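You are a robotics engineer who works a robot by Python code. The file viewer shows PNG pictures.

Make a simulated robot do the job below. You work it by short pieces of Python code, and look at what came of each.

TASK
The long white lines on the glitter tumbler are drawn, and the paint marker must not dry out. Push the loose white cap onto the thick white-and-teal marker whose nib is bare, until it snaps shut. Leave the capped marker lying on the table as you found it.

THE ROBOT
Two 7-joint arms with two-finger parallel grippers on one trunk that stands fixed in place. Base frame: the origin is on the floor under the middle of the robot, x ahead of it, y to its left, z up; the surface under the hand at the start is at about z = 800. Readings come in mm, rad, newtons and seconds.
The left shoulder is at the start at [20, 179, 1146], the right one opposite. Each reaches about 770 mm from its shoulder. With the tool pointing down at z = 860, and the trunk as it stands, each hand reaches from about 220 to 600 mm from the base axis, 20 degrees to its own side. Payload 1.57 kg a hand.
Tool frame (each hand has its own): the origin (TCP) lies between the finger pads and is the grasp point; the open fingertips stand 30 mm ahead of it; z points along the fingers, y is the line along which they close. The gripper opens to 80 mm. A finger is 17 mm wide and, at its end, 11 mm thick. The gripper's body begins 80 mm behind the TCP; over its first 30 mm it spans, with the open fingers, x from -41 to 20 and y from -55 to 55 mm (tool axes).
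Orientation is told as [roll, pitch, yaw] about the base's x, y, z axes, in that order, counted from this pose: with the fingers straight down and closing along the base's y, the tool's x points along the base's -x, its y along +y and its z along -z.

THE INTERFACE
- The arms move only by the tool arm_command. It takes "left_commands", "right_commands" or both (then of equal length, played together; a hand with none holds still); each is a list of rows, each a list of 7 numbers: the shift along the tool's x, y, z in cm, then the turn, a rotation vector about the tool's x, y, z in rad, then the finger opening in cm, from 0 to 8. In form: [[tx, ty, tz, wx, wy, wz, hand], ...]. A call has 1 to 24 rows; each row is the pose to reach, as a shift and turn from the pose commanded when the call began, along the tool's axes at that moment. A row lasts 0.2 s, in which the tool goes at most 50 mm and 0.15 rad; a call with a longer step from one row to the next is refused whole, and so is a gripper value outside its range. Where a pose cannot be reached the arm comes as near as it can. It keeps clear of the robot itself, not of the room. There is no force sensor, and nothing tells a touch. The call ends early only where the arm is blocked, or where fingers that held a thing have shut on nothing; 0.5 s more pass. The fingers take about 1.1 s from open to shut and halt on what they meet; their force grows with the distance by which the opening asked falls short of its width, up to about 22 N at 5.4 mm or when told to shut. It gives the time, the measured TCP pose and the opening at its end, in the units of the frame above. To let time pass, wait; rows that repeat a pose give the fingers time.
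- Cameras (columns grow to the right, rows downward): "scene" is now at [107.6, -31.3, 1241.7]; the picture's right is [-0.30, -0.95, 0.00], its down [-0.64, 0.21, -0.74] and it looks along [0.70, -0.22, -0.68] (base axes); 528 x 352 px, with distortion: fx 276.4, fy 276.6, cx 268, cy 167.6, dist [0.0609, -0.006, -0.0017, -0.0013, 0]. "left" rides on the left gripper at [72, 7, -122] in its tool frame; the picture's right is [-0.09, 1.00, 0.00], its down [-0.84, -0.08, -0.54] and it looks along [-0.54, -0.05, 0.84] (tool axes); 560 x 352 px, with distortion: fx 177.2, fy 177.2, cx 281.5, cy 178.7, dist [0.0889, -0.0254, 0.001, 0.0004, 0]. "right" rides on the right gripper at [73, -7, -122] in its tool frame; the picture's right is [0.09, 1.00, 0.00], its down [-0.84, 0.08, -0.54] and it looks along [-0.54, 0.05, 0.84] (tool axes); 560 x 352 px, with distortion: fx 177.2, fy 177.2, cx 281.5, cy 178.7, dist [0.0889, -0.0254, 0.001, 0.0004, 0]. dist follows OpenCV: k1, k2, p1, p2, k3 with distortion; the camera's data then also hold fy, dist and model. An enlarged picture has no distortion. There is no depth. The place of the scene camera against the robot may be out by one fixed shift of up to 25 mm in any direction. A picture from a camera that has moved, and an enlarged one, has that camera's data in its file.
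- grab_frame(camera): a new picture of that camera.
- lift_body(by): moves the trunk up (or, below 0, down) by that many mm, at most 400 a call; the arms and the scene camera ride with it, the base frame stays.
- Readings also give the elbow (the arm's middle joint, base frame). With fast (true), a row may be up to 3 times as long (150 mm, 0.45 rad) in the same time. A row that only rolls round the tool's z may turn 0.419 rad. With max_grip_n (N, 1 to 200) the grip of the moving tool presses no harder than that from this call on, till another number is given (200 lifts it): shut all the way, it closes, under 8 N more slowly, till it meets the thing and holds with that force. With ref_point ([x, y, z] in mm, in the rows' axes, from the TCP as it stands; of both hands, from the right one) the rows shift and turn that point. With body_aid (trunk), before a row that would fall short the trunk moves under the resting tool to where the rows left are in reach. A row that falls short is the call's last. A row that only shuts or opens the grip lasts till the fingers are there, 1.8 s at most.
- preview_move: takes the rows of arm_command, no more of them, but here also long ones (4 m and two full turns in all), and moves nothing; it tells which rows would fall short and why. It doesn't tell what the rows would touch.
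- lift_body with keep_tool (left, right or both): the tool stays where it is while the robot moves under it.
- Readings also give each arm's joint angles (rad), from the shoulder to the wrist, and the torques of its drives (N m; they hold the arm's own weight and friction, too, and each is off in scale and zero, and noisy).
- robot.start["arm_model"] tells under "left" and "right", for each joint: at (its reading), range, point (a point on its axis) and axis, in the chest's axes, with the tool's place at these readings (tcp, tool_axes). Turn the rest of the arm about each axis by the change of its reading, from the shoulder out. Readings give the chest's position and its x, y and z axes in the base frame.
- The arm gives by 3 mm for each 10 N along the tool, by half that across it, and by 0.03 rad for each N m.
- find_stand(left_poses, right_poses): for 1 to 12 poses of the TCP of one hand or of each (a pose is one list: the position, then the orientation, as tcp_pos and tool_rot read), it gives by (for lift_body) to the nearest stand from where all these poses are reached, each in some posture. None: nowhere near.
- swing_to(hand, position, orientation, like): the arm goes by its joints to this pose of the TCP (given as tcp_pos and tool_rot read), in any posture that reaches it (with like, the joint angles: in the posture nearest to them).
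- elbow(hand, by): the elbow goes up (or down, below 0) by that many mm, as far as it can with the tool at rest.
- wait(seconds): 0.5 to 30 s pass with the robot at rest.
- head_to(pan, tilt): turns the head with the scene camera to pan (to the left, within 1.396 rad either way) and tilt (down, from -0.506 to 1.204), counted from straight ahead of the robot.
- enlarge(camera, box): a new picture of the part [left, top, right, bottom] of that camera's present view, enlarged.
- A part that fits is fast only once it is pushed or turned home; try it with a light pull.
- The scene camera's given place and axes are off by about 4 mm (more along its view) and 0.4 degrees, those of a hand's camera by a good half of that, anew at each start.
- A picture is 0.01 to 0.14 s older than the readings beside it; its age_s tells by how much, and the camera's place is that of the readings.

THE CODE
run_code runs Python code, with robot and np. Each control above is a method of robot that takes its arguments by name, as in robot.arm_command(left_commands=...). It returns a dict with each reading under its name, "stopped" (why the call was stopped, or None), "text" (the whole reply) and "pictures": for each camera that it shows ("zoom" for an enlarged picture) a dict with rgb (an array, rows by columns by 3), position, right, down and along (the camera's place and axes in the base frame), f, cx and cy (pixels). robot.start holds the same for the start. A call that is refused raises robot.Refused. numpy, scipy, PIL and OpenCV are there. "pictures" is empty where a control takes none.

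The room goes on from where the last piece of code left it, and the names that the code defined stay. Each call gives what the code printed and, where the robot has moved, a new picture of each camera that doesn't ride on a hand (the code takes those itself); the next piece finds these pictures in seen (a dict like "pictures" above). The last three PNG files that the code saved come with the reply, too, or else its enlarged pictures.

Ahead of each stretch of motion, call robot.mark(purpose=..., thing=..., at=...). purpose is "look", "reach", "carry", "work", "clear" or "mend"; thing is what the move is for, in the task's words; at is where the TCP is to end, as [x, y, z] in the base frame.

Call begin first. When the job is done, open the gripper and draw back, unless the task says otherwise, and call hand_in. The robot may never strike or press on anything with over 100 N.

Request:
begin()

```text
The code runs in /workdir/runs/start0.
t: 0.0
left_tcp_pos: [460.3, 42.6, 1055.5]
left_tool_rot: [0.0, 0.0, -0.001]
left_finger_gap: 79.7
left_joint angles: [1.557, 0.283, -1.11, 1.326, 1.44, -2.011, 1.012]
left_joint torques: [13.63, -0.33, 4.97, -0.08, -0.02, -0.02, -0.14]
left_elbow: [305.0, 237.4, 1153.8]
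right_tcp_pos: [417.0, -366.8, 1087.2]
right_tool_rot: [-0.002, 0.001, 0.0]
right_finger_gap: 80.0
right_joint angles: [1.749, 1.075, -1.295, 1.405, -1.555, 2.011, -2.794]
right_joint torques: [10.88, -1.14, 4.06, 0.51, 0.0, 0.06, 0.01]
right_elbow: [179.9, -421.6, 1180.6]
trunk travel left (down, up): [-199.0, 371.0]
chest position: [0.1, -0.1, 1145.4]
chest axes: [[1.0, -0.0002, 0.0], [0.0002, 1.0, 0.0], [0.0, 0.0, 1.0]]
head pan, tilt: [-0.309, 0.744]
at 0 s; pictures: scene
```

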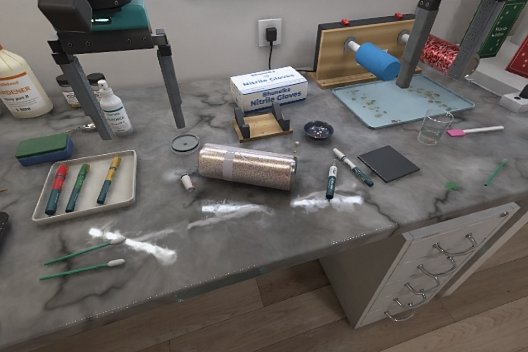

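```python
import numpy as np
from PIL import Image
print(robot.start.keys())
p=robot.start['pictures']['scene']
print({k:v for k,v in p.items() if k!='rgb'})
z1=robot.enlarge(camera='scene',box=[310,135,398,215])
z2=robot.enlarge(camera='scene',box=[160,150,226,205])
z3=robot.enlarge(camera='scene',box=[150,100,430,260])
for z in (z1,z2,z3):
    print({k:(v if k!='rgb' else v.shape) for k,v in z['pictures']['zoom'].items()})
print(robot.start['arm_model'])
```

```text
dict_keys(['stopped', 'text', 't', 'left_tcp_pos', 'left_tool_rot', 'left_finger_gap', 'left_joint angles', 'left_joint torques', 'left_elbow', 'right_tcp_pos', 'right_tool_rot', 'right_finger_gap', 'right_joint angles', 'right_joint torques', 'right_elbow', 'trunk travel left (down, up)', 'chest position', 'chest axes', 'head pan, tilt', 'pictures', 'arm_model'])
{'position': array([ 107.6,  -31.3, 1241.7]), 'right': array([-0.3049, -0.9524,  0.    ]), 'down': array([-0.6449,  0.2065, -0.7358]), 'along': array([ 0.7008, -0.2244, -0.6772]), 'f': 276.4, 'cx': 268.0, 'cy': 167.6, 'fy': 276.6, 'dist': array([ 0.0609, -0.006 , -0.0017, -0.0013,  0.    ]), 'model': 'radial', 'age_s': 0.052}
{'position': array([ 107.6,  -31.3, 1241.7]), 'right': array([-0.3049, -0.9524,  0.    ]), 'down': array([-0.6449,  0.2065, -0.7358]), 'along': array([ 0.7008, -0.2244, -0.6772]), 'f': 1227.0, 'cx': -114.7, 'cy': 144.1, 'age_s': 0.052, 'rgb': (354, 528, 3)}
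{'position': array([ 107.6,  -31.3, 1241.7]), 'right': array([-0.3049, -0.9524,  0.    ]), 'down': array([-0.6449,  0.2065, -0.7358]), 'along': array([ 0.7008, -0.2244, -0.6772]), 'f': 1784.4, 'cx': 744.2, 'cy': 113.0, 'age_s': 0.052, 'rgb': (354, 528, 3)}
{'position': array([ 107.6,  -31.3, 1241.7]), 'right': array([-0.3049, -0.9524,  0.    ]), 'down': array([-0.6449,  0.2065, -0.7358]), 'along': array([ 0.7008, -0.2244, -0.6772]), 'f': 529.2, 'cx': 223.0, 'cy': 153.4, 'age_s': 0.052, 'rgb': (354, 528, 3)}
{'left': {'at': [1.55736, 0.28327, -1.11003, 1.3268, 1.43902, -2.0101, 1.01212], 'range': [[-1.15192, 2.96706], [-0.40143, 2.56563], [-2.56563, 2.56563], [0.03491, 2.51327], [-2.86234, 2.86234], [-2.00713, 2.00713], [-3.00197, 3.00197]], 'point': [[20.0, 113.2, 0.0], [20.0, 179.2, 0.0], [103.9, 203.6, -1.1], [306.8, 236.3, 8.7], [372.8, 183.8, 41.9], [460.6, 43.6, 119.6], [460.6, 43.6, 64.6]], 'axis': [[0.0, -1.0, 0.0], [0.0135, 0.0, 0.9999], [-0.9601, -0.2795, 0.013], [0.1122, -0.4269, -0.8973], [-0.4806, 0.7671, -0.425], [-0.8475, -0.5308, 0.0003], [0.0004, -0.0001, 1.0]], 'slides': [False, False, False, False, False, False, False], 'tcp': [460.6, 43.7, -90.4], 'tool_axes': [[-1.0, -0.0009, 0.0004], [-0.0009, 1.0, 0.0001], [-0.0004, 0.0001, -1.0]]}, 'right': {'at': [1.74812, 1.07477, -1.29521, 1.40569, -1.55509, 2.00992, -2.79462], 'range': [[-1.15192, 2.96706], [-0.40143, 2.56563], [-2.56563, 2.56563], [0.03491, 2.51327], [-2.86234, 2.86234], [-2.00713, 2.00713], [-3.00197, 3.00197]], 'point': [[20.0, -113.2, 0.0], [20.0, -179.2, 0.0], [60.9, -256.0, 7.3], [178.7, -422.3, 36.3], [261.3, -422.6, 73.3], [416.9, -366.4, 151.0], [416.9, -366.4, 96.0]], 'axis': [[0.0, -1.0, 0.0], [0.1765, 0.0, -0.9843], [0.4685, -0.8794, 0.084], [-0.4053, -0.1295, 0.905], [0.8513, 0.3073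, 0.4253], [-0.3395, 0.9406, -0.0001], [0.0001, 0.0, -1.0]], 'slides': [False, False, False, False, False, False, False], 'tcp': [416.9, -366.4, -59.0], 'tool_axes': [[-1.0, 0.0005, -0.0001], [0.0005, 1.0, 0.0], [0.0001, 0.0, -1.0]]}}
at 0 s; pictures: 002_zoom.png, 003_zoom.png, 004_zoom.png
```

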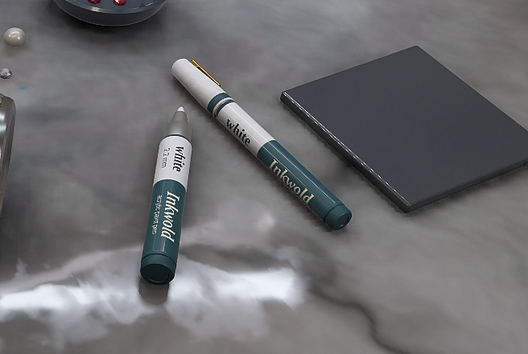

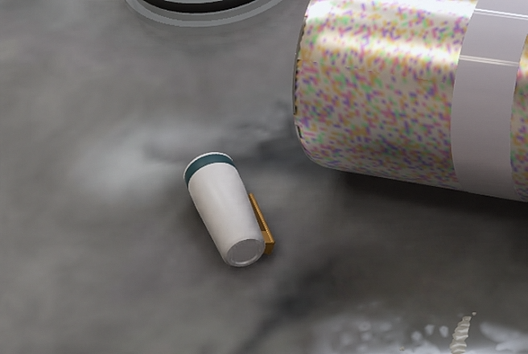

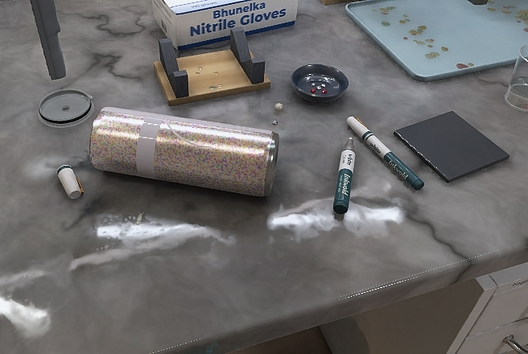

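```python
import cv2
from scipy.spatial.transform import Rotation as Rot
def ray(p,u,v):
    if 'dist' in p and p.get('dist') is not None:
        K=np.array([[p['f'],0,p['cx']],[0,p.get('fy',p['f']),p['cy']],[0,0,1]])
        x,y=cv2.undistortPoints(np.array([[[u,v]]],float),K,np.array(p['dist']))[0,0]
    else:
        x=(u-p['cx'])/p['f']; y=(v-p['cy'])/p['f']
    d=x*np.array(p['right'])+y*np.array(p['down'])+np.array(p['along'])
    return np.array(p['position'],float),d/np.linalg.norm(d)
def onz(p,u,v,z):
    o,d=ray(p,u,v); return o+d*(z-o[2])/d[2]
def proj(p,X):
    X=np.atleast_2d(np.array(X,float))-p['position']
    c=np.stack([X@p['right'],X@p['down'],X@p['along']],1)
    if 'dist' in p and p.get('dist') is not None:
        K=np.array([[p['f'],0,p['cx']],[0,p.get('fy',p['f']),p['cy']],[0,0,1]])
        return cv2.projectPoints(c,np.zeros(3),np.zeros(3),K,np.array(p['dist']))[0][:,0]
    return np.stack([p['cx']+p['f']*c[:,0]/c[:,2],p['cy']+p['f']*c[:,1]/c[:,2]],1)
def tri(obs):
    A=np.zeros((3,3));b=np.zeros(3);rs=[]
    for p,u,v in obs:
        o,d=ray(p,u,v);M=np.eye(3)-np.outer(d,d);A+=M;b+=M@o;rs.append((o,M))
    X=np.linalg.solve(A,b)
    return X,[round(float(np.linalg.norm(M@(X-o))),2) for o,M in rs]
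def save(p,name,s=1):
    im=Image.fromarray(p['rgb'] if isinstance(p,dict) else p)
    if s!=1: im=im.resize((int(im.width*s),int(im.height*s)),Image.LANCZOS)
    im.save(name)
def zoom(cam,box):
    return robot.enlarge(camera=cam,box=[int(round(b)) for b in box])['pictures']['zoom']
def grab(cam):
    return robot.grab_frame(camera=cam)['pictures'][cam]
np.set_printoptions(precision=3,suppress=True)
Z1=z1['pictures']['zoom'];Z2=z2['pictures']['zoom'];Z3=z3['pictures']['zoom']
S0=robot.start['pictures']['scene']
L0=grab('left');R0=grab('right')
save(L0,'l0.png',2);save(R0,'r0.png',2)
print('marker',onz(Z1,182,107,809),onz(Z1,157,272,809))
print('cap',onz(Z2,208,168,809),onz(Z2,245,251,809))
print('other',onz(Z1,180,66,807),onz(Z1,341,220,807))
print(L0['position'],R0['position'])
```

```text
marker [ 534.763 -335.826  809.   ] [ 432.491 -268.783  809.   ]
cap [585.224  10.837 809.   ] [541.549   2.893 809.   ]
other [ 568.679 -352.854  807.   ] [ 437.013 -371.343  807.   ]
[ 387.3   50.4 1176.5] [ 343.5 -372.  1208.8]
at 0 s; pictures: l0.png, r0.png
```

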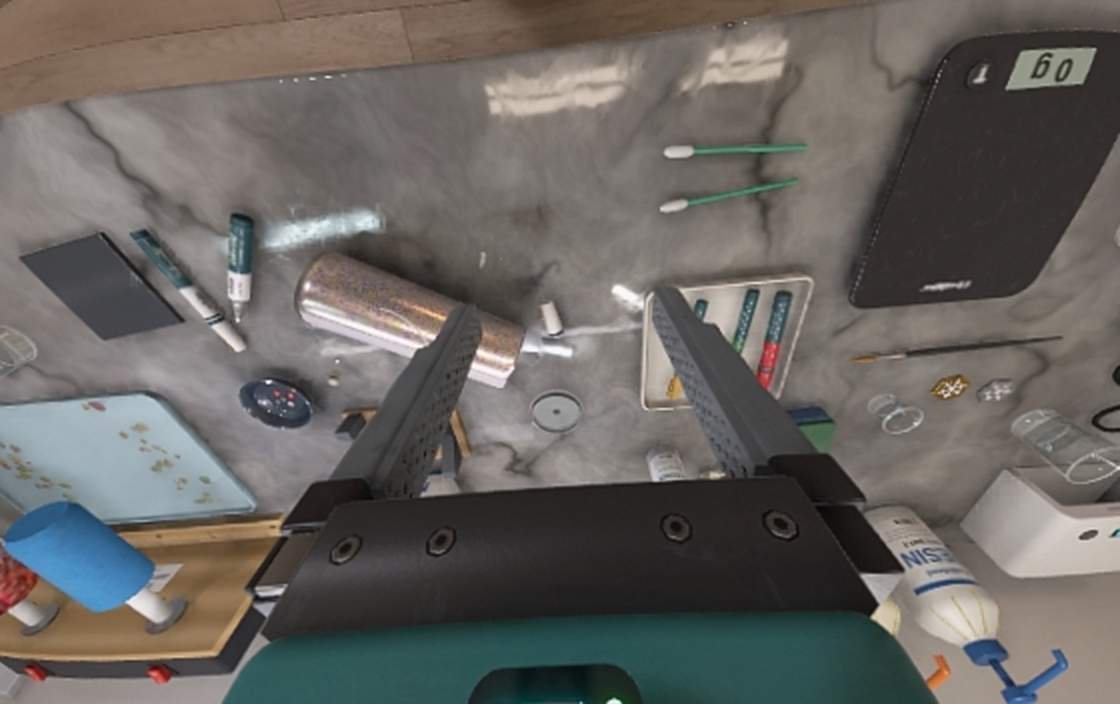

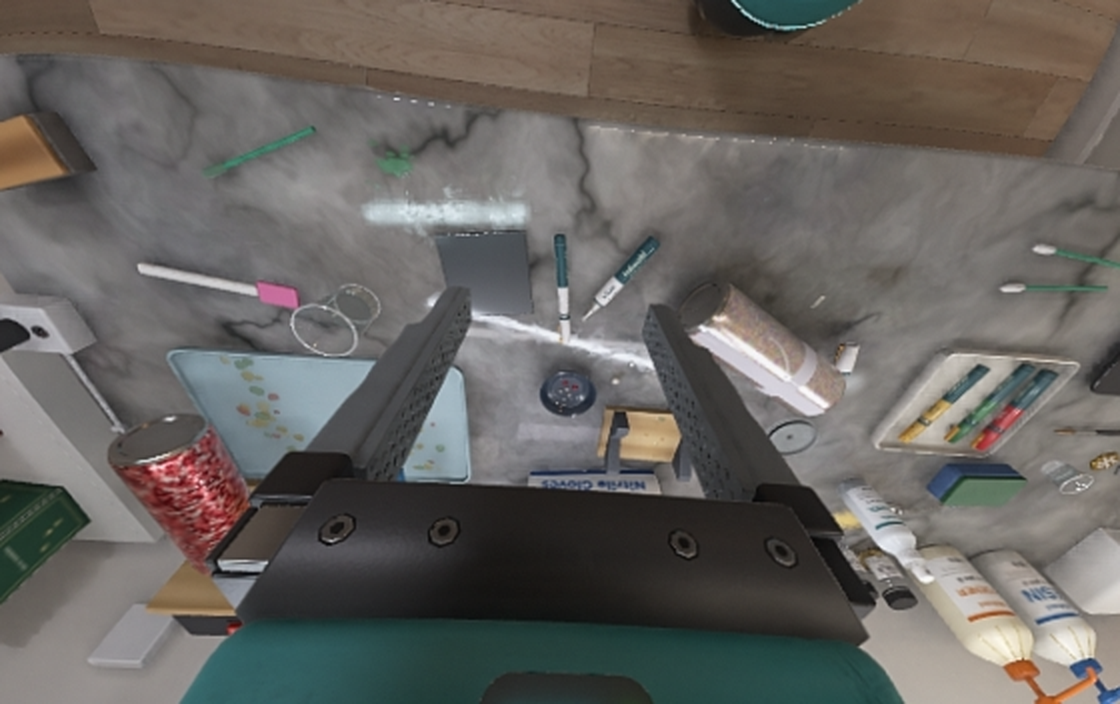

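```python
LZc=zoom('left',[246,140,306,180]); RZm=zoom('right',[270,110,350,175]); LZm=zoom('left',[70,100,170,180])
save(LZc,'a.png',2);save(RZm,'b.png',2);save(LZm,'c.png',2)
```

```text
at 0 s; pictures: a.png, b.png, c.png
```

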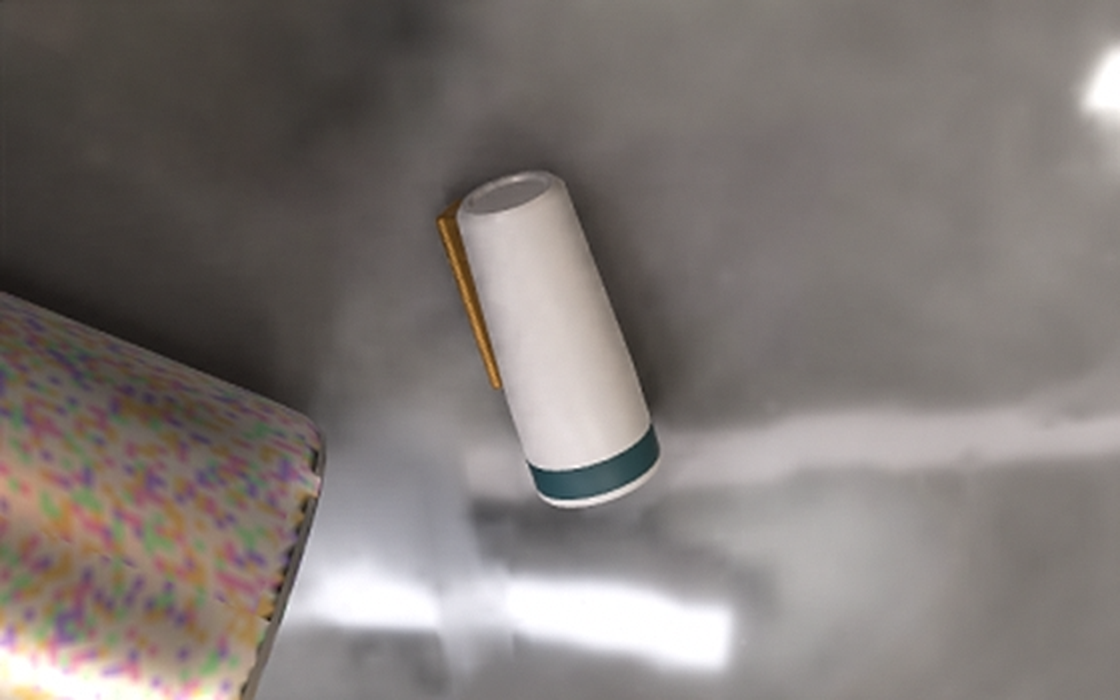

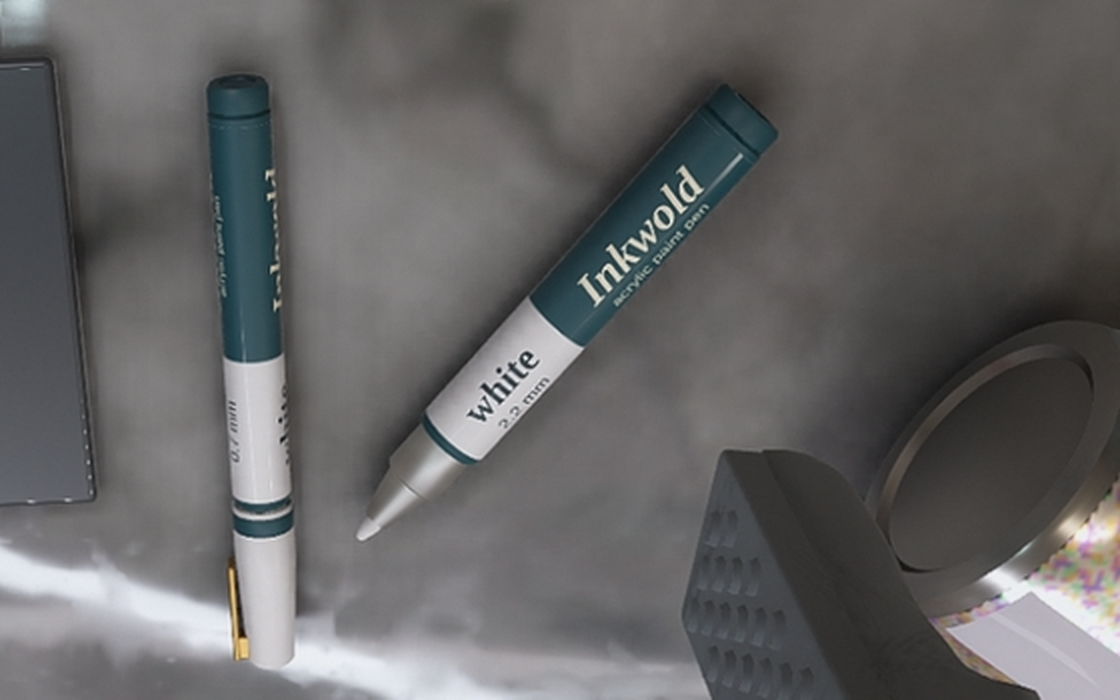

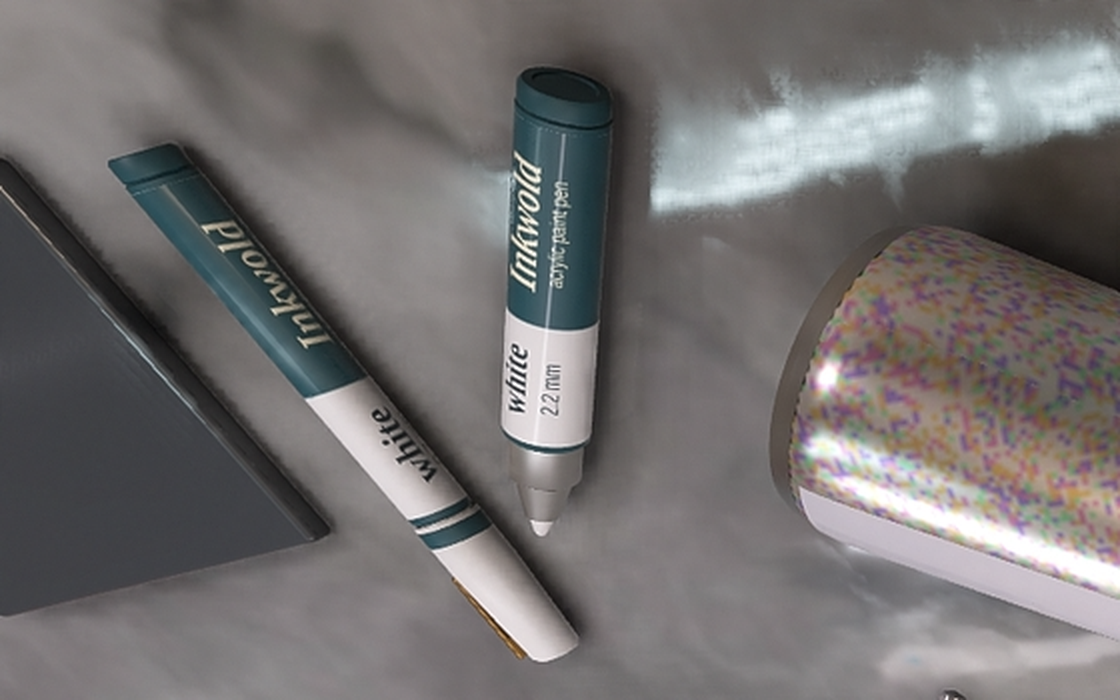

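```python
RZc=zoom('right',[394,160,454,200]); SZn=zoom('scene',[312,150,356,182]); SZc=zoom('scene',[170,170,206,196])
save(RZc,'a.png',2);save(SZn,'b.png',2);save(SZc,'c.png',2)
```

```text
at 0 s; pictures: a.png, b.png, c.png
```

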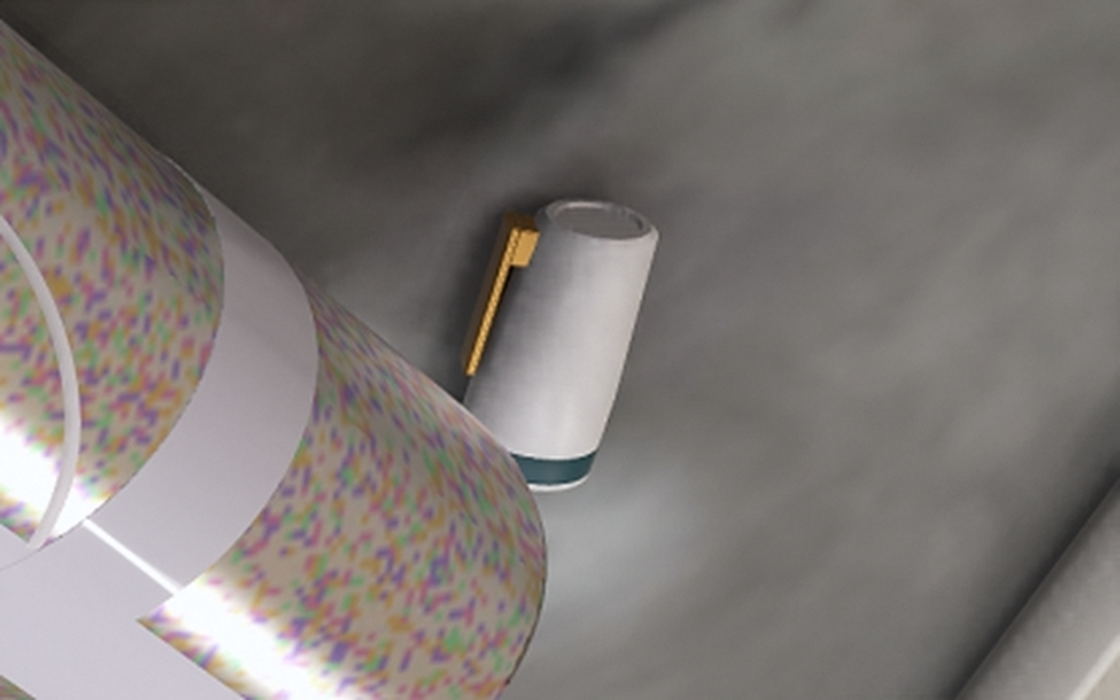

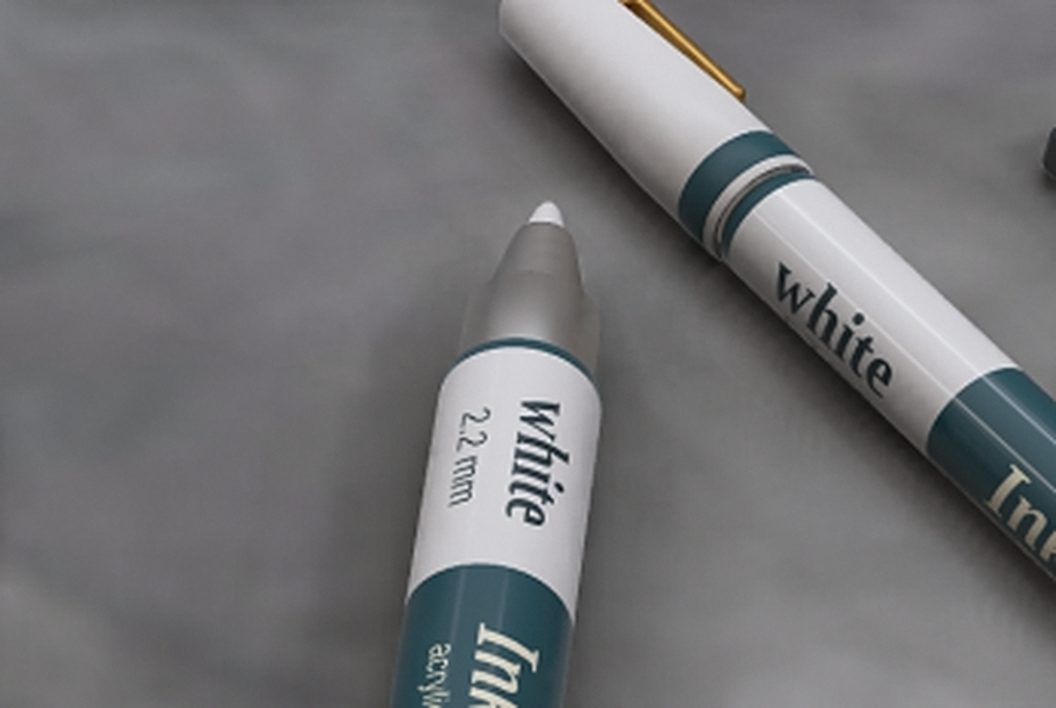

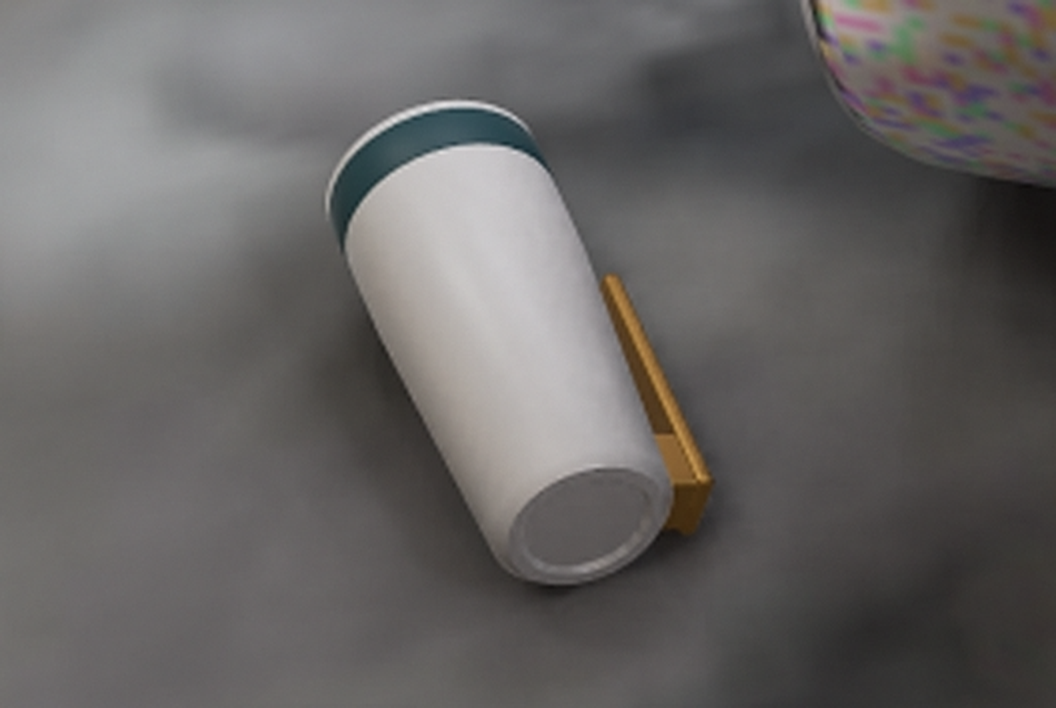

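```python
def h(p,u,v,s=2): return (p,(u+.5)/s-.5,(v+.5)/s-.5)
pts={
'nib':[h(RZm,358,540),h(LZm,542,536),h(SZn,549,203)],
'tail':[h(RZm,752,107),h(LZm,566,85),(Z1,156,273)],
'capend':[h(LZc,508,194),h(RZc,598,219),h(SZc,587,523)],
'cliptip':[h(LZc,497,387),h(RZc,471,374),h(SZc,611,277)],
'cliproot':[h(LZc,442,217),h(RZc,516,228),h(SZc,706,481)],
'ocliptip':[h(RZm,231,561),h(LZm,455,579),h(SZn,741,94)],
}
for k,o in pts.items():
    X,e=tri(o[:2]); X3,e3=tri(o)
    oo,d=ray(*o[2]); off=(X-oo)-d*((X-oo)@d)
    print(k,X,e,X3,e3,'scene off',off)
```

```text
nib [ 545.94  -329.533  803.943] [0.34, 0.34] [ 543.961 -333.202  803.836] [4.16, 3.52, 7.11] scene off [ 6.301  9.313 -0.324]
tail [ 439.597 -260.916  804.539] [0.17, 0.17] [ 437.887 -264.439  804.965] [3.62, 3.48, 6.4] scene off [ 5.026  8.958 -1.132]
capend [550.818  16.133 803.021] [0.4, 0.4] [548.862  10.799 804.642] [5.58, 2.88, 7.8] scene off [ 1.335 12.6    2.332]
cliptip [578.972  11.317 802.606] [0.55, 0.55] [576.799   6.021 804.147] [5.57, 3.02, 7.88] scene off [ 1.543 12.62   2.499]
cliproot [554.418   6.91  800.77 ] [0.56, 0.56] [552.413   1.52  802.596] [5.68, 2.91, 7.87] scene off [ 1.262 12.821  2.004]
ocliptip [ 554.942 -358.698  804.219] [0.45, 0.45] [ 553.086 -362.106  804.285] [3.6, 3.63, 6.67] scene off [ 5.893  8.697 -0.736]
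at 0 s; pictures: none, as the robot has not moved
```

```python
SZf=zoom('scene',[30,0,230,150]); SZt=zoom('scene',[165,125,305,205]); LZt=zoom('left',[140,110,300,210])
save(SZf,'a.png',2);save(SZt,'b.png',2);save(LZt,'c.png',2)
```

```text
at 0 s; pictures: a.png, b.png, c.png
```

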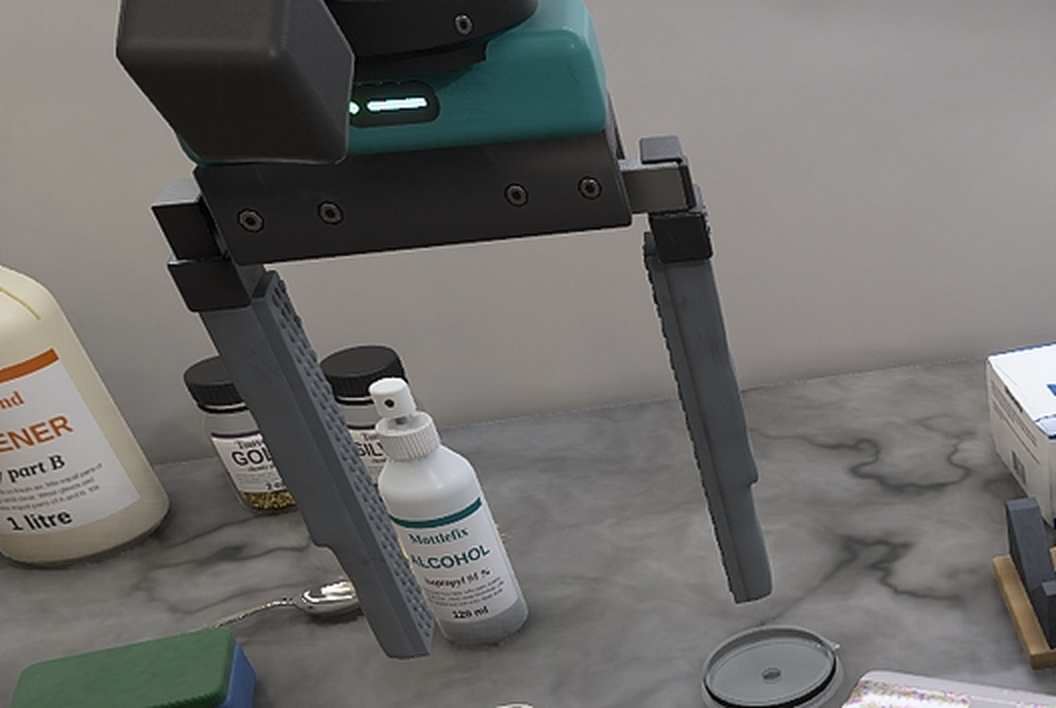

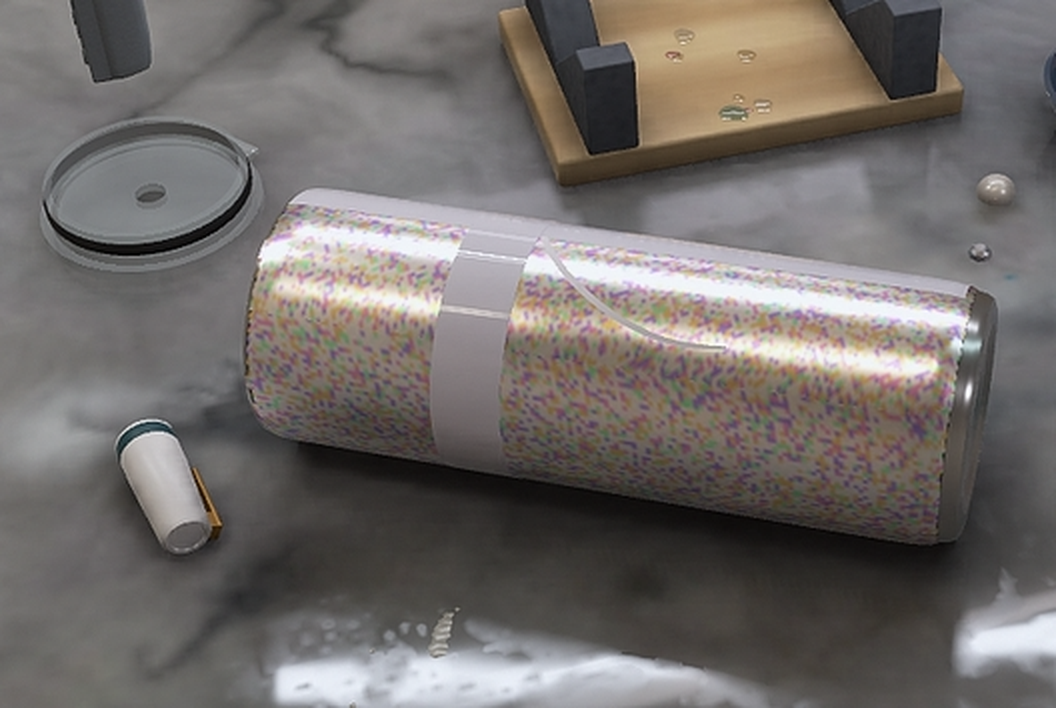

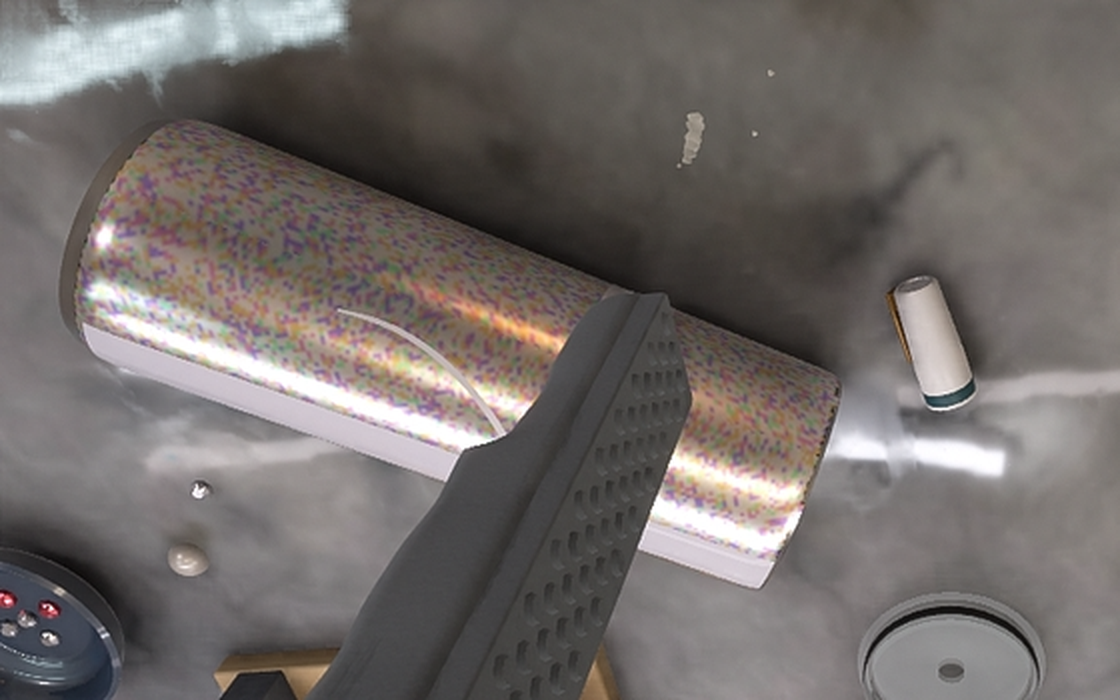

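```python
from scipy.optimize import least_squares
RT0=np.diag([-1.,1,-1])
def Rtool(rpy): return Rot.from_euler('xyz',rpy).as_matrix()@RT0
def rpy_of(R): return Rot.from_matrix(R@RT0).as_euler('xyz')
def pose(r,hand): return np.array(r[hand+'_tcp_pos'],float),Rtool(r[hand+'_tool_rot'])
SOFF=np.array([0,12.6,3.7])
def sc(p,off=None):
    q=dict(p); q['position']=np.array(p['position'])+(SOFF if off is None else off); return q
pL,RL=pose(robot.start,'left'); pR,RR=pose(robot.start,'right')
def onplane(ob,P,n):
    o,d=ray(*ob); return o+d*((P-o)@n)/(d@n)
for u,v in [(666,293),(691,402),(578,699),(640,293),(615,296),(463,450)]:
    print('L',RL.T@(onplane(h(LZt,u,v),pL-39.85*RL[:,1],RL[:,1])-pL))
for u,v in [(722,451),(682,610),(722,699)]:
    print('R',RR.T@(onplane(h(RZm,u,v),pR+40*RR[:,1],RR[:,1])-pR))
for u,v in [(428,654),(434,622),(430,590),(275,271),(266,293)]:
    print('S',RL.T@(onplane(h(sc(SZf),u,v),pL+39.85*RL[:,1],RL[:,1])-pL))
print('line end',tri([h(LZt,340,312),h(sc(SZt),725,348)]))
print('ball',tri([h(LZt,200,489),h(sc(SZt),979,252)]), 'pearl',tri([h(LZt,187,559),h(sc(SZt),996,189)]),'lid',tri([h(LZt,951,671),h(sc(SZt),150,193)]))
def raydist(ob,A,a):
    o,d=ray(*ob); n=np.cross(d,a); n/=np.linalg.norm(n)
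    dist=(o-A)@n
    M=np.array([a,-d,n]).T; s=np.linalg.solve(M,o-A)[0]
    return dist,s
def dirv(yaw,pit): return np.array([np.cos(yaw)*np.cos(pit),np.sin(yaw)*np.cos(pit),np.sin(pit)])
tob=[h(LZt,220,128),h(LZt,800,363),h(LZt,110,365),h(LZt,740,584),h(sc(SZt),330,189),h(sc(SZt),950,282),h(sc(SZt),300,442),h(sc(SZt),900,542)]
f=lambda x:[abs(raydist(o,np.array([x[0],-100,x[1]]),dirv(x[2],0))[0])-x[3] for o in tob]
s=least_squares(f,[570,835,1.0,37]);print(s.x,s.fun)
TA=np.array([s.x[0],-100,s.x[1]]);Ta=dirv(s.x[2],0);Tr=s.x[3]
def oncyl(ob,A,a,r):
    o,d=ray(*ob);P=np.eye(3)-np.outer(a,a);oo=P@(o-A);dd=P@d
    b=oo@dd/(dd@dd);c=(oo@oo-r*r)/(dd@dd);t=-b-np.sqrt(max(b*b-c,0));return o+t*d
for ob in [h(LZt,841,395),h(LZt,803,515),h(sc(SZt),246,370),h(sc(SZt),260,250),h(LZt,62,290),h(sc(SZt),985,380)]:
    X=oncyl(ob,TA,Ta,Tr);print(X,(X-TA)@Ta)
N=np.array([545.94,-329.53,803.94]);T=np.array([439.6,-260.9,804.5]);ma=(N-T)/np.linalg.norm(N-T)
for u,v in [(529,297),(585,348),(700,108),(758,160),(424,412),(478,461),(420,424),(466,466),(389,461),(429,499),(392,470),(420,496),(366,516),(381,529)]:
    print('marker',np.array(raydist(h(RZm,u,v),T,ma)))
```

```text
L [  7.153 -39.85   34.126]
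L [ -9.278 -39.85   33.455]
L [ -9.781 -39.85  -26.857]
L [ 11.933 -39.85   23.558]
L [ 15.689 -39.85   14.405]
L [ 22.484 -39.85  -31.421]
R [ 9.706 40.    27.839]
R [-5.833 40.    28.212]
R [-4.945 40.    11.785]
S [18.931 39.85  25.293]
S [ 2.536 39.85  25.995]
S [-6.227 39.85  21.078]
S [  2.195  39.85  -71.099]
S [ 14.726  39.85  -70.911]
line end (array([ 517.551, -135.782,  863.015]), [0.24, 0.24])
ball (array([ 608.583, -251.253,  796.85 ]), [0.11, 0.11]) pearl (array([ 638.418, -269.444,  797.135]), [0.1, 0.1]) lid (array([710.105,  11.201, 808.421]), [0.56, 0.56])
[563.318 830.446   1.04   37.767] [-0.167 -0.252  0.551 -1.052  0.907 -0.398 -0.057  0.467]
[573.089  -8.745 830.995] 83.64738181268216
[594.121 -20.293 865.61 ] 84.33354730325324
[574.154  -9.596 840.466] 83.4523870766535
[594.759 -20.469 865.854] 84.50508658257019
[ 502.532 -204.399  868.211] -120.80536963677298
[ 483.698 -198.185  863.103] -124.97899765193796
marker [ 7.973 59.017]
marker [-8.598 58.876]
marker [7.735 7.088]
marker [-8.402  6.782]
marker [ 8.292 93.708]
marker [-8.226 93.58 ]
marker [ 7.151 96.388]
marker [-6.998 96.326]
marker [  6.771 107.7  ]
marker [ -5.899 107.92 ]
marker [  4.876 108.807]
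marker [ -3.909 108.857]
marker [  2.199 121.203]
marker [ -2.419 121.064]
at 0 s; pictures: none, as the robot has not moved
```

```python
LF1=zoom('left',[210,140,270,180]);LF2=zoom('left',[305,132,365,172]);RF1=zoom('right',[200,135,260,175]);RF2=zoom('right',[300,142,360,182])
SF1=zoom('scene',[85,112,135,146]);SF2=zoom('scene',[155,102,205,136])
save(np.hstack([LF1['rgb'],LF2['rgb']]),'a.png',1.5);save(np.hstack([RF1['rgb'],RF2['rgb']]),'b.png',1.5);save(np.hstack([SF1['rgb'],SF2['rgb']]),'c.png',1.5)
print(LF1['rgb'].shape,SF1['rgb'].shape)
```

```text
(350, 560, 3) (354, 528, 3)
at 0 s; pictures: a.png, b.png, c.png
```

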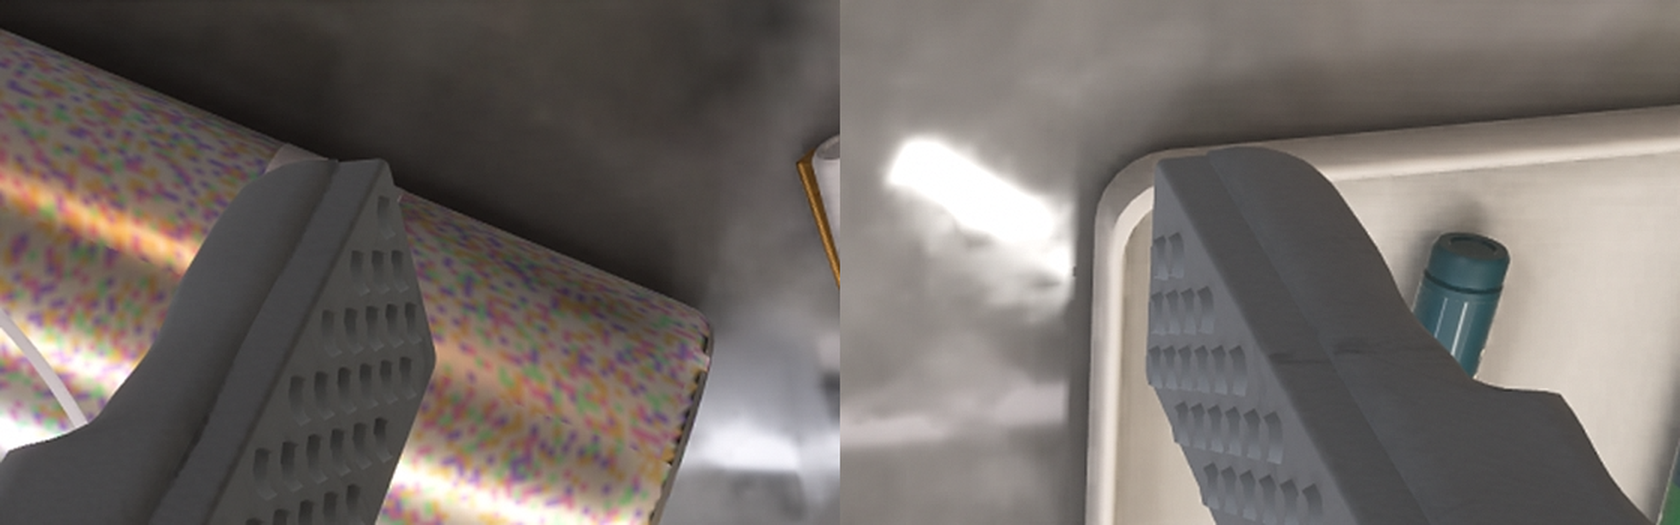

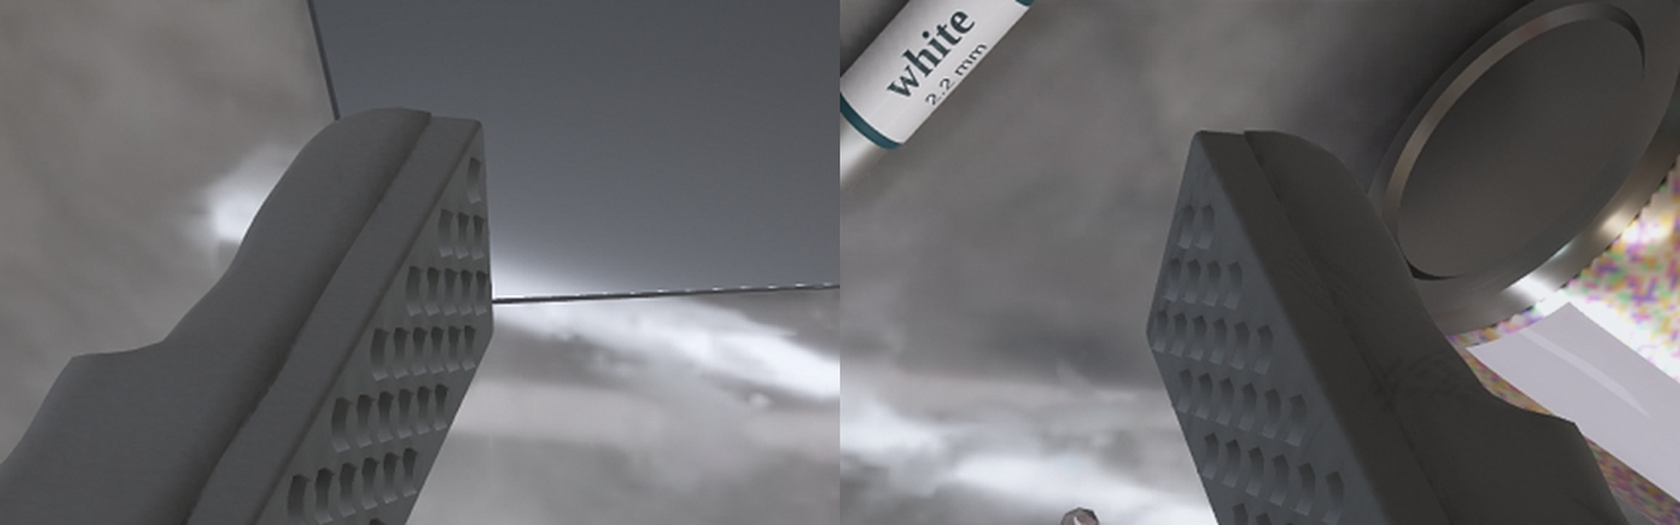

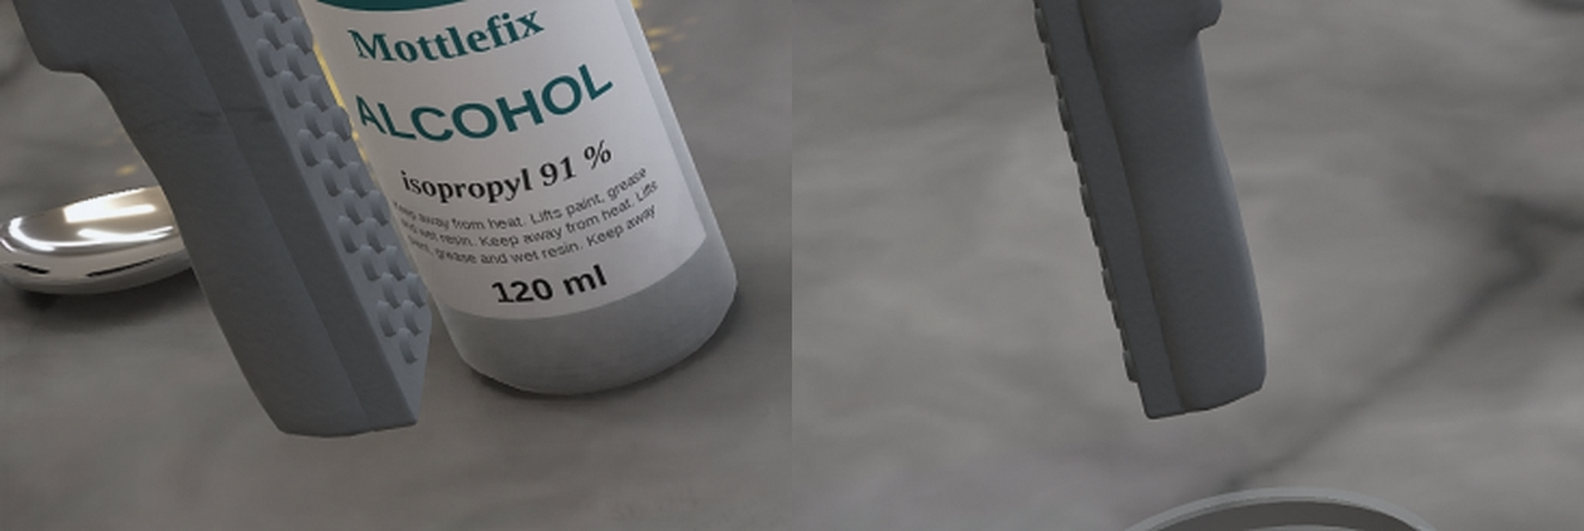

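```python
def corr(p,c):
    q=dict(p); B=np.array([p['right'],p['down'],p['along']]).T
    q['position']=np.array(p['position'])+B@c[:3]
    B2=B@Rot.from_rotvec(c[3:6]).as_matrix()
    q['right'],q['down'],q['along']=B2.T
    return q
CI={'L':0,'R':1,'S':2}
fing=[ # cam, obs, hand pose, gap, sx, sy
('L',h(LF1,386,159,1.5),(pL,RL),79.8,1,-1),('L',h(LF1,437,362,1.5),(pL,RL),79.8,-1,-1),
('L',h(LF2,1155-840,159,1.5),(pL,RL),79.8,1,1),('L',h(LF2,1150-840,378,1.5),(pL,RL),79.8,-1,1),
('R',h(RF1,481,121,1.5),(pR,RR),80,1,-1),('R',h(RF1,493,336,1.5),(pR,RR),80,-1,-1),
('R',h(RF2,1196-840,130,1.5),(pR,RR),80,1,1),('R',h(RF2,1146-840,334,1.5),(pR,RR),80,-1,1),
('S',h(SF1,417,423,1.5),(pL,RL),79.8,1,1),('S',h(SF1,432,313,1.5),(pL,RL),79.8,-1,1),('S',h(SF2,1147-792,419,1.5),(pL,RL),79.8,1,-1)]
shared={
'nib':list(zip('RLS',pts['nib'])),'tail':list(zip('RLS',pts['tail'])),'capend':list(zip('LRS',pts['capend'])),
'cliptip':list(zip('LRS',pts['cliptip'])),'cliproot':list(zip('LRS',pts['cliproot'])),'ocliptip':list(zip('RLS',pts['ocliptip'])),
'line':[('L',h(LZt,340,312)),('S',h(SZt,725,348))],'ball':[('L',h(LZt,200,489)),('S',h(SZt,979,252))],
'pearl':[('L',h(LZt,187,559)),('S',h(SZt,996,189))],'lid':[('L',h(LZt,951,671)),('S',h(SZt,150,193))]}
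def perp(ob,c,X):
    o,d=ray(corr(ob[0],c),ob[1],ob[2]); v=X-o; return v-d*(v@d)
def bundle():
    keys=list(shared)
    x0=np.r_[np.zeros(18),8.2,0.7,30,np.concatenate([tri([o for _,o in shared[k]])[0] for k in keys])]
    def f(x):
        C=x[:18].reshape(3,6);w,e,zt=x[18:21];P=x[21:].reshape(-1,3);r=[]
        r+= [C[0,:3]/2.2,C[1,:3]/2.2,C[2,:3]/12,C[0,3:]/.004,C[1,3:]/.004,C[2,3:]/.007,[(w-8.3)/.5,(e-.7)/.5,(zt-30)/.5]]
        for cam,ob,(p,R),g,sx,sy in fing:
            r.append(perp(ob,C[CI[cam]],p+R@np.array([sx*w,sy*(g/2+e),zt]))/(0.8 if cam=='S' else 0.2))
        for k,X in zip(keys,P):
            for cam,ob in shared[k]: r.append(perp(ob,C[CI[cam]],X)/0.5)
        return np.concatenate(r)
    s=least_squares(f,x0,x_scale='jac'); 
    cov=np.linalg.inv(s.jac.T@s.jac); sd=np.sqrt(np.diag(cov))
    print('cost',2*s.cost,'fing',s.x[18:21]);print(s.x[:18].reshape(3,6))
    PT=dict(zip(keys,s.x[21:].reshape(-1,3)))
    for i,k in enumerate(keys): print(k,PT[k],sd[21+3*i:24+3*i])
    return dict(zip('LRS',s.x[:18].reshape(3,6))),PT
CC,PT=bundle()
def c_(cam,p,u,v,s=2): return h(corr(p,CC[cam]),u,v,s)
```

```text
cost 11.58582569547061 fing [ 8.305  0.942 30.049]
[[ -1.89    0.66   -0.607  -0.002  -0.001   0.002]
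 [ -0.085   0.498   0.453   0.      0.002   0.   ]
 [-11.641  -4.178  -4.065  -0.002   0.001  -0.003]]
nib [ 544.633 -329.229  807.31 ] [1.266 0.889 2.051]
tail [ 439.388 -260.938  807.635] [0.991 0.793 1.678]
capend [550.014  14.319 806.489] [1.269 0.771 1.96 ]
cliptip [577.938   9.528 805.999] [1.362 0.796 2.01 ]
cliproot [553.546   5.021 804.499] [1.271 0.772 1.952]
ocliptip [ 553.561 -357.924  808.021] [1.343 0.94  2.171]
line [ 516.591 -136.237  867.135] [1.145 0.885 1.703]
ball [ 606.512 -250.628  801.84 ] [1.765 1.329 2.462]
pearl [ 635.871 -268.518  802.323] [1.954 1.444 2.6  ]
lid [709.764   9.27  810.663] [3.884 0.962 4.015]
at 0 s; pictures: none, as the robot has not moved
```

```python
E=PT['capend']
cob=[c_('L',LZc,461,230),c_('L',LZc,570,195),c_('L',LZc,527,461),c_('L',LZc,652,423),c_('L',LZc,503,385),c_('L',LZc,622,340),c_('L',LZc,537,491),c_('L',LZc,660,452),
     c_('S',SZc,343,255),c_('S',SZc,552,172),c_('S',SZc,495,555),c_('S',SZc,668,475),c_('R',RZc,597,452),c_('R',RZc,657,240)]
def f(x):
    a=dirv(x[0],x[1]);r=[]
    for o in cob:
        d,s=raydist(o,E,a); r.append(abs(d)-(x[2]+x[3]*s))
    return r
s=least_squares(f,[0.17,0,7,0.04]);print(s.x,np.degrees(s.x[:2]),s.fun)
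ca=dirv(*s.x[:2])
for o in cob: print(np.array(raydist(o,E,ca)))
for ob in [c_('L',LZc,603,501),c_('S',SZc,410,108)]:
    X=oncyl(ob,E,ca,8.9);print('mouth',X,(X-E)@ca)
side=np.cross([0,0,1],ca)
for k in ('cliptip','cliproot'): v=PT[k]-E;print(k,v@ca,v@side,v@np.cross(ca,side))
tob=[c_('L',LZt,220,128),c_('L',LZt,800,363),c_('L',LZt,110,365),c_('L',LZt,740,584),c_('S',SZt,330,189),c_('S',SZt,950,282),c_('S',SZt,300,442),c_('S',SZt,900,542)]
f=lambda x:[abs(raydist(o,np.array([x[0],-100,x[1]]),dirv(x[2],0))[0])-x[3] for o in tob]
s=least_squares(f,[570,835,1.0,37]);print(s.x,s.fun)
TA=np.array([s.x[0],-100,s.x[1]]);Ta=dirv(s.x[2],0);Tr=s.x[3]
Te=(oncyl(c_('L',LZt,803,515),TA,Ta,Tr)-TA)@Ta
Tn=np.cross([0,0,1],Ta)
corner=TA+Ta*Te+Tn*Tr;print('tumbler corner',corner,(corner-E)@ca,(corner-E)@side)
Te2=(oncyl(c_('S',SZt,985,380),TA,Ta,Tr)-TA)@Ta
N=PT['nib'];T=PT['tail'];ma=(N-T)/np.linalg.norm(N-T);ms=np.cross([0,0,1],ma)
for sg in(1,-1):
    c=TA+Ta*Te2+sg*Tn*Tr;print(c,(c-T)@ma,(c-T)@ms)
AM=robot.start['arm_model'];CH=np.array(robot.start['chest position'])
def fk(hand,q,ch=None):
    m=AM[hand];R=np.eye(3);t=np.zeros(3);P=[]
    for i in range(7):
        a=np.array(m['axis'][i]);p=np.array(m['point'][i]);P.append(R@p+t)
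        Ri=Rot.from_rotvec(a/np.linalg.norm(a)*(q[i]-m['at'][i])).as_matrix()
        t=t+R@(p-Ri@p);R=R@Ri
    ch=CH if ch is None else ch
    return R@np.array(m['tcp'])+t+ch,R@np.array(m['tool_axes']).T,np.array(P)+ch
```

```text
[0.185 0.058 7.291 0.04 ] [10.616  3.296] [-0.074  0.082  0.077 -0.005  0.317  0.009 -0.089 -0.326  0.383 -0.163
  0.157 -0.296 -0.043 -0.03 ]
[7.322 2.633]
[-7.481  2.713]
[ 8.814 36.391]
[-8.748 36.788]
[ 8.597 24.888]
[-8.256 24.068]
[ 8.833 41.042]
[-8.603 41.213]
[-9.153 37.217]
[ 8.592 36.86 ]
[-7.475  0.679]
[7.045 1.27 ]
[-8.73  37.295]
[-7.316  1.389]
mouth [590.098  22.561 817.731] 41.495876679666374
mouth [589.915  22.362 817.73 ] 41.27894303468528
cliptip 26.49157272234754 -9.836996501068656 -2.0123871162922122
cliproot 1.6422310713938097 -9.773416869085771 -2.084265788573749
[562.666 834.535   1.04   37.464] [ 0.079 -0.516  0.262 -0.801  0.594 -0.046  0.259  0.169]
tumbler corner [572.135  -9.821 834.535] 18.87960746631009 -27.756393769169943
[ 467.11  -188.846  834.535] -16.056346622560945 75.56506255329178
[ 531.737 -226.76   834.535] 58.795281079312055 78.93860095178829
at 0 s; pictures: none, as the robot has not moved
```

```python
for ob in [c_('S',SF1,280,430,1.5),c_('S',SF1,215,290,1.5),c_('S',SF1,160,180,1.5),c_('S',SF1,90,74,1.5),c_('S',SF1,38,64,1.5),c_('S',SZf,200,313),c_('S',SZf,188,308),c_('S',SF2,1264-792,385,1.5),c_('S',SF2,1210-792,120,1.5),c_('S',SF2,1221-792,15,1.5),c_('S',SZf,712,262)]:
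    print(RL.T@(onplane(ob,pL+4*RL[:,0],RL[:,0])-pL))
def Rg(yaw,pitch,roll=0):
    # fingers lean forward (toward the yaw direction) by pitch; wrist leans left by roll
    return Rot.from_euler('z',yaw,degrees=True).as_matrix()@Rot.from_euler('x',-roll,degrees=True).as_matrix()@Rot.from_euler('y',-pitch,degrees=True).as_matrix()@RT0
def fpts(gap):
    P=[]
    for z in np.arange(-80,30.1,2):
        th=11.5 if z>2 else 15.5
        for x in(-8.5,-4,0,4,8.5):
            for y in (0,th):
                for sg in(1,-1): P.append([x,sg*(gap/2+y),z])
    return np.array(P)
def dtum(P):
    v=P-TA;s=v@Ta;r=np.linalg.norm(v-np.outer(s,Ta),axis=1)-Tr;e=np.maximum(s-Te,Te2-s)
    return np.where((r<0)&(e<0),np.maximum(r,e),np.hypot(np.maximum(r,0),np.maximum(e,0)))
def grasp_pose(G,yaw,pitch,low,roll=0):
    # G: centre of the pad's chord on the axis; low: z of the lowest pad corner
    R=Rg(yaw,pitch,roll);a=dirv(np.radians(yaw),0);t=np.tan(np.radians(pitch));d=G[2]-low
    fwd=min(d/max(t,1e-6),17/np.cos(np.radians(pitch))-d*t);back=d*t
    c=G-a*(fwd-back)/2;c[2]=low
    return c-R@np.array([8.5,0,30]),R,fwd+back
for pitch in (10,20,30,35,40,45,50):
    p,R,ch=grasp_pose(E+ca*25-0.5*side,10.6,pitch,801.5)
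    P=fpts(28)@R.T+p
    print(pitch,p,'chord',round(ch,1),'clear',dtum(P).min().round(1),'low',P[:,2].min().round(1),'cam',p+R@[72,7,-122])
```

```text
[ 4.    52.169 31.349]
[ 4.    51.895 17.06 ]
[ 4.    51.959  6.294]
[ 4.    53.16  -3.889]
[ 4.    56.3   -5.401]
[  4.     55.713 -66.198]
[  4.     57.519 -67.574]
[  4.    -51.427  31.525]
[  4.    -52.179   4.365]
[  4.    -55.043  -5.267]
[  4.    -55.931 -64.861]
10 [570.374  17.629 832.52 ] chord 17.3 clear -0.9 low 801.5 cam [478.567   7.569 940.164]
20 [565.81   16.775 832.598] chord 18.1 clear -1.4 low 801.5 cam [457.005   3.534 922.615]
30 [563.482  16.339 831.731] chord 14.8 clear -1.3 low 801.5 cam [440.945   0.528 901.386]
35 [562.268  16.112 830.95 ] chord 13.7 clear -1.1 low 801.5 cam [434.226  -0.729 889.589]
40 [560.969  15.869 829.945] chord 13.1 clear -1.5 low 801.5 cam [428.385  -1.822 877.122]
45 [559.694  15.63  828.724] chord 12.9 clear -1.3 low 801.5 cam [423.568  -2.724 864.079]
50 [558.532  15.412 827.295] chord 13.1 clear -0.1 low 801.5 cam [419.891  -3.412 850.56 ]
at 0 s; pictures: none, as the robot has not moved
```

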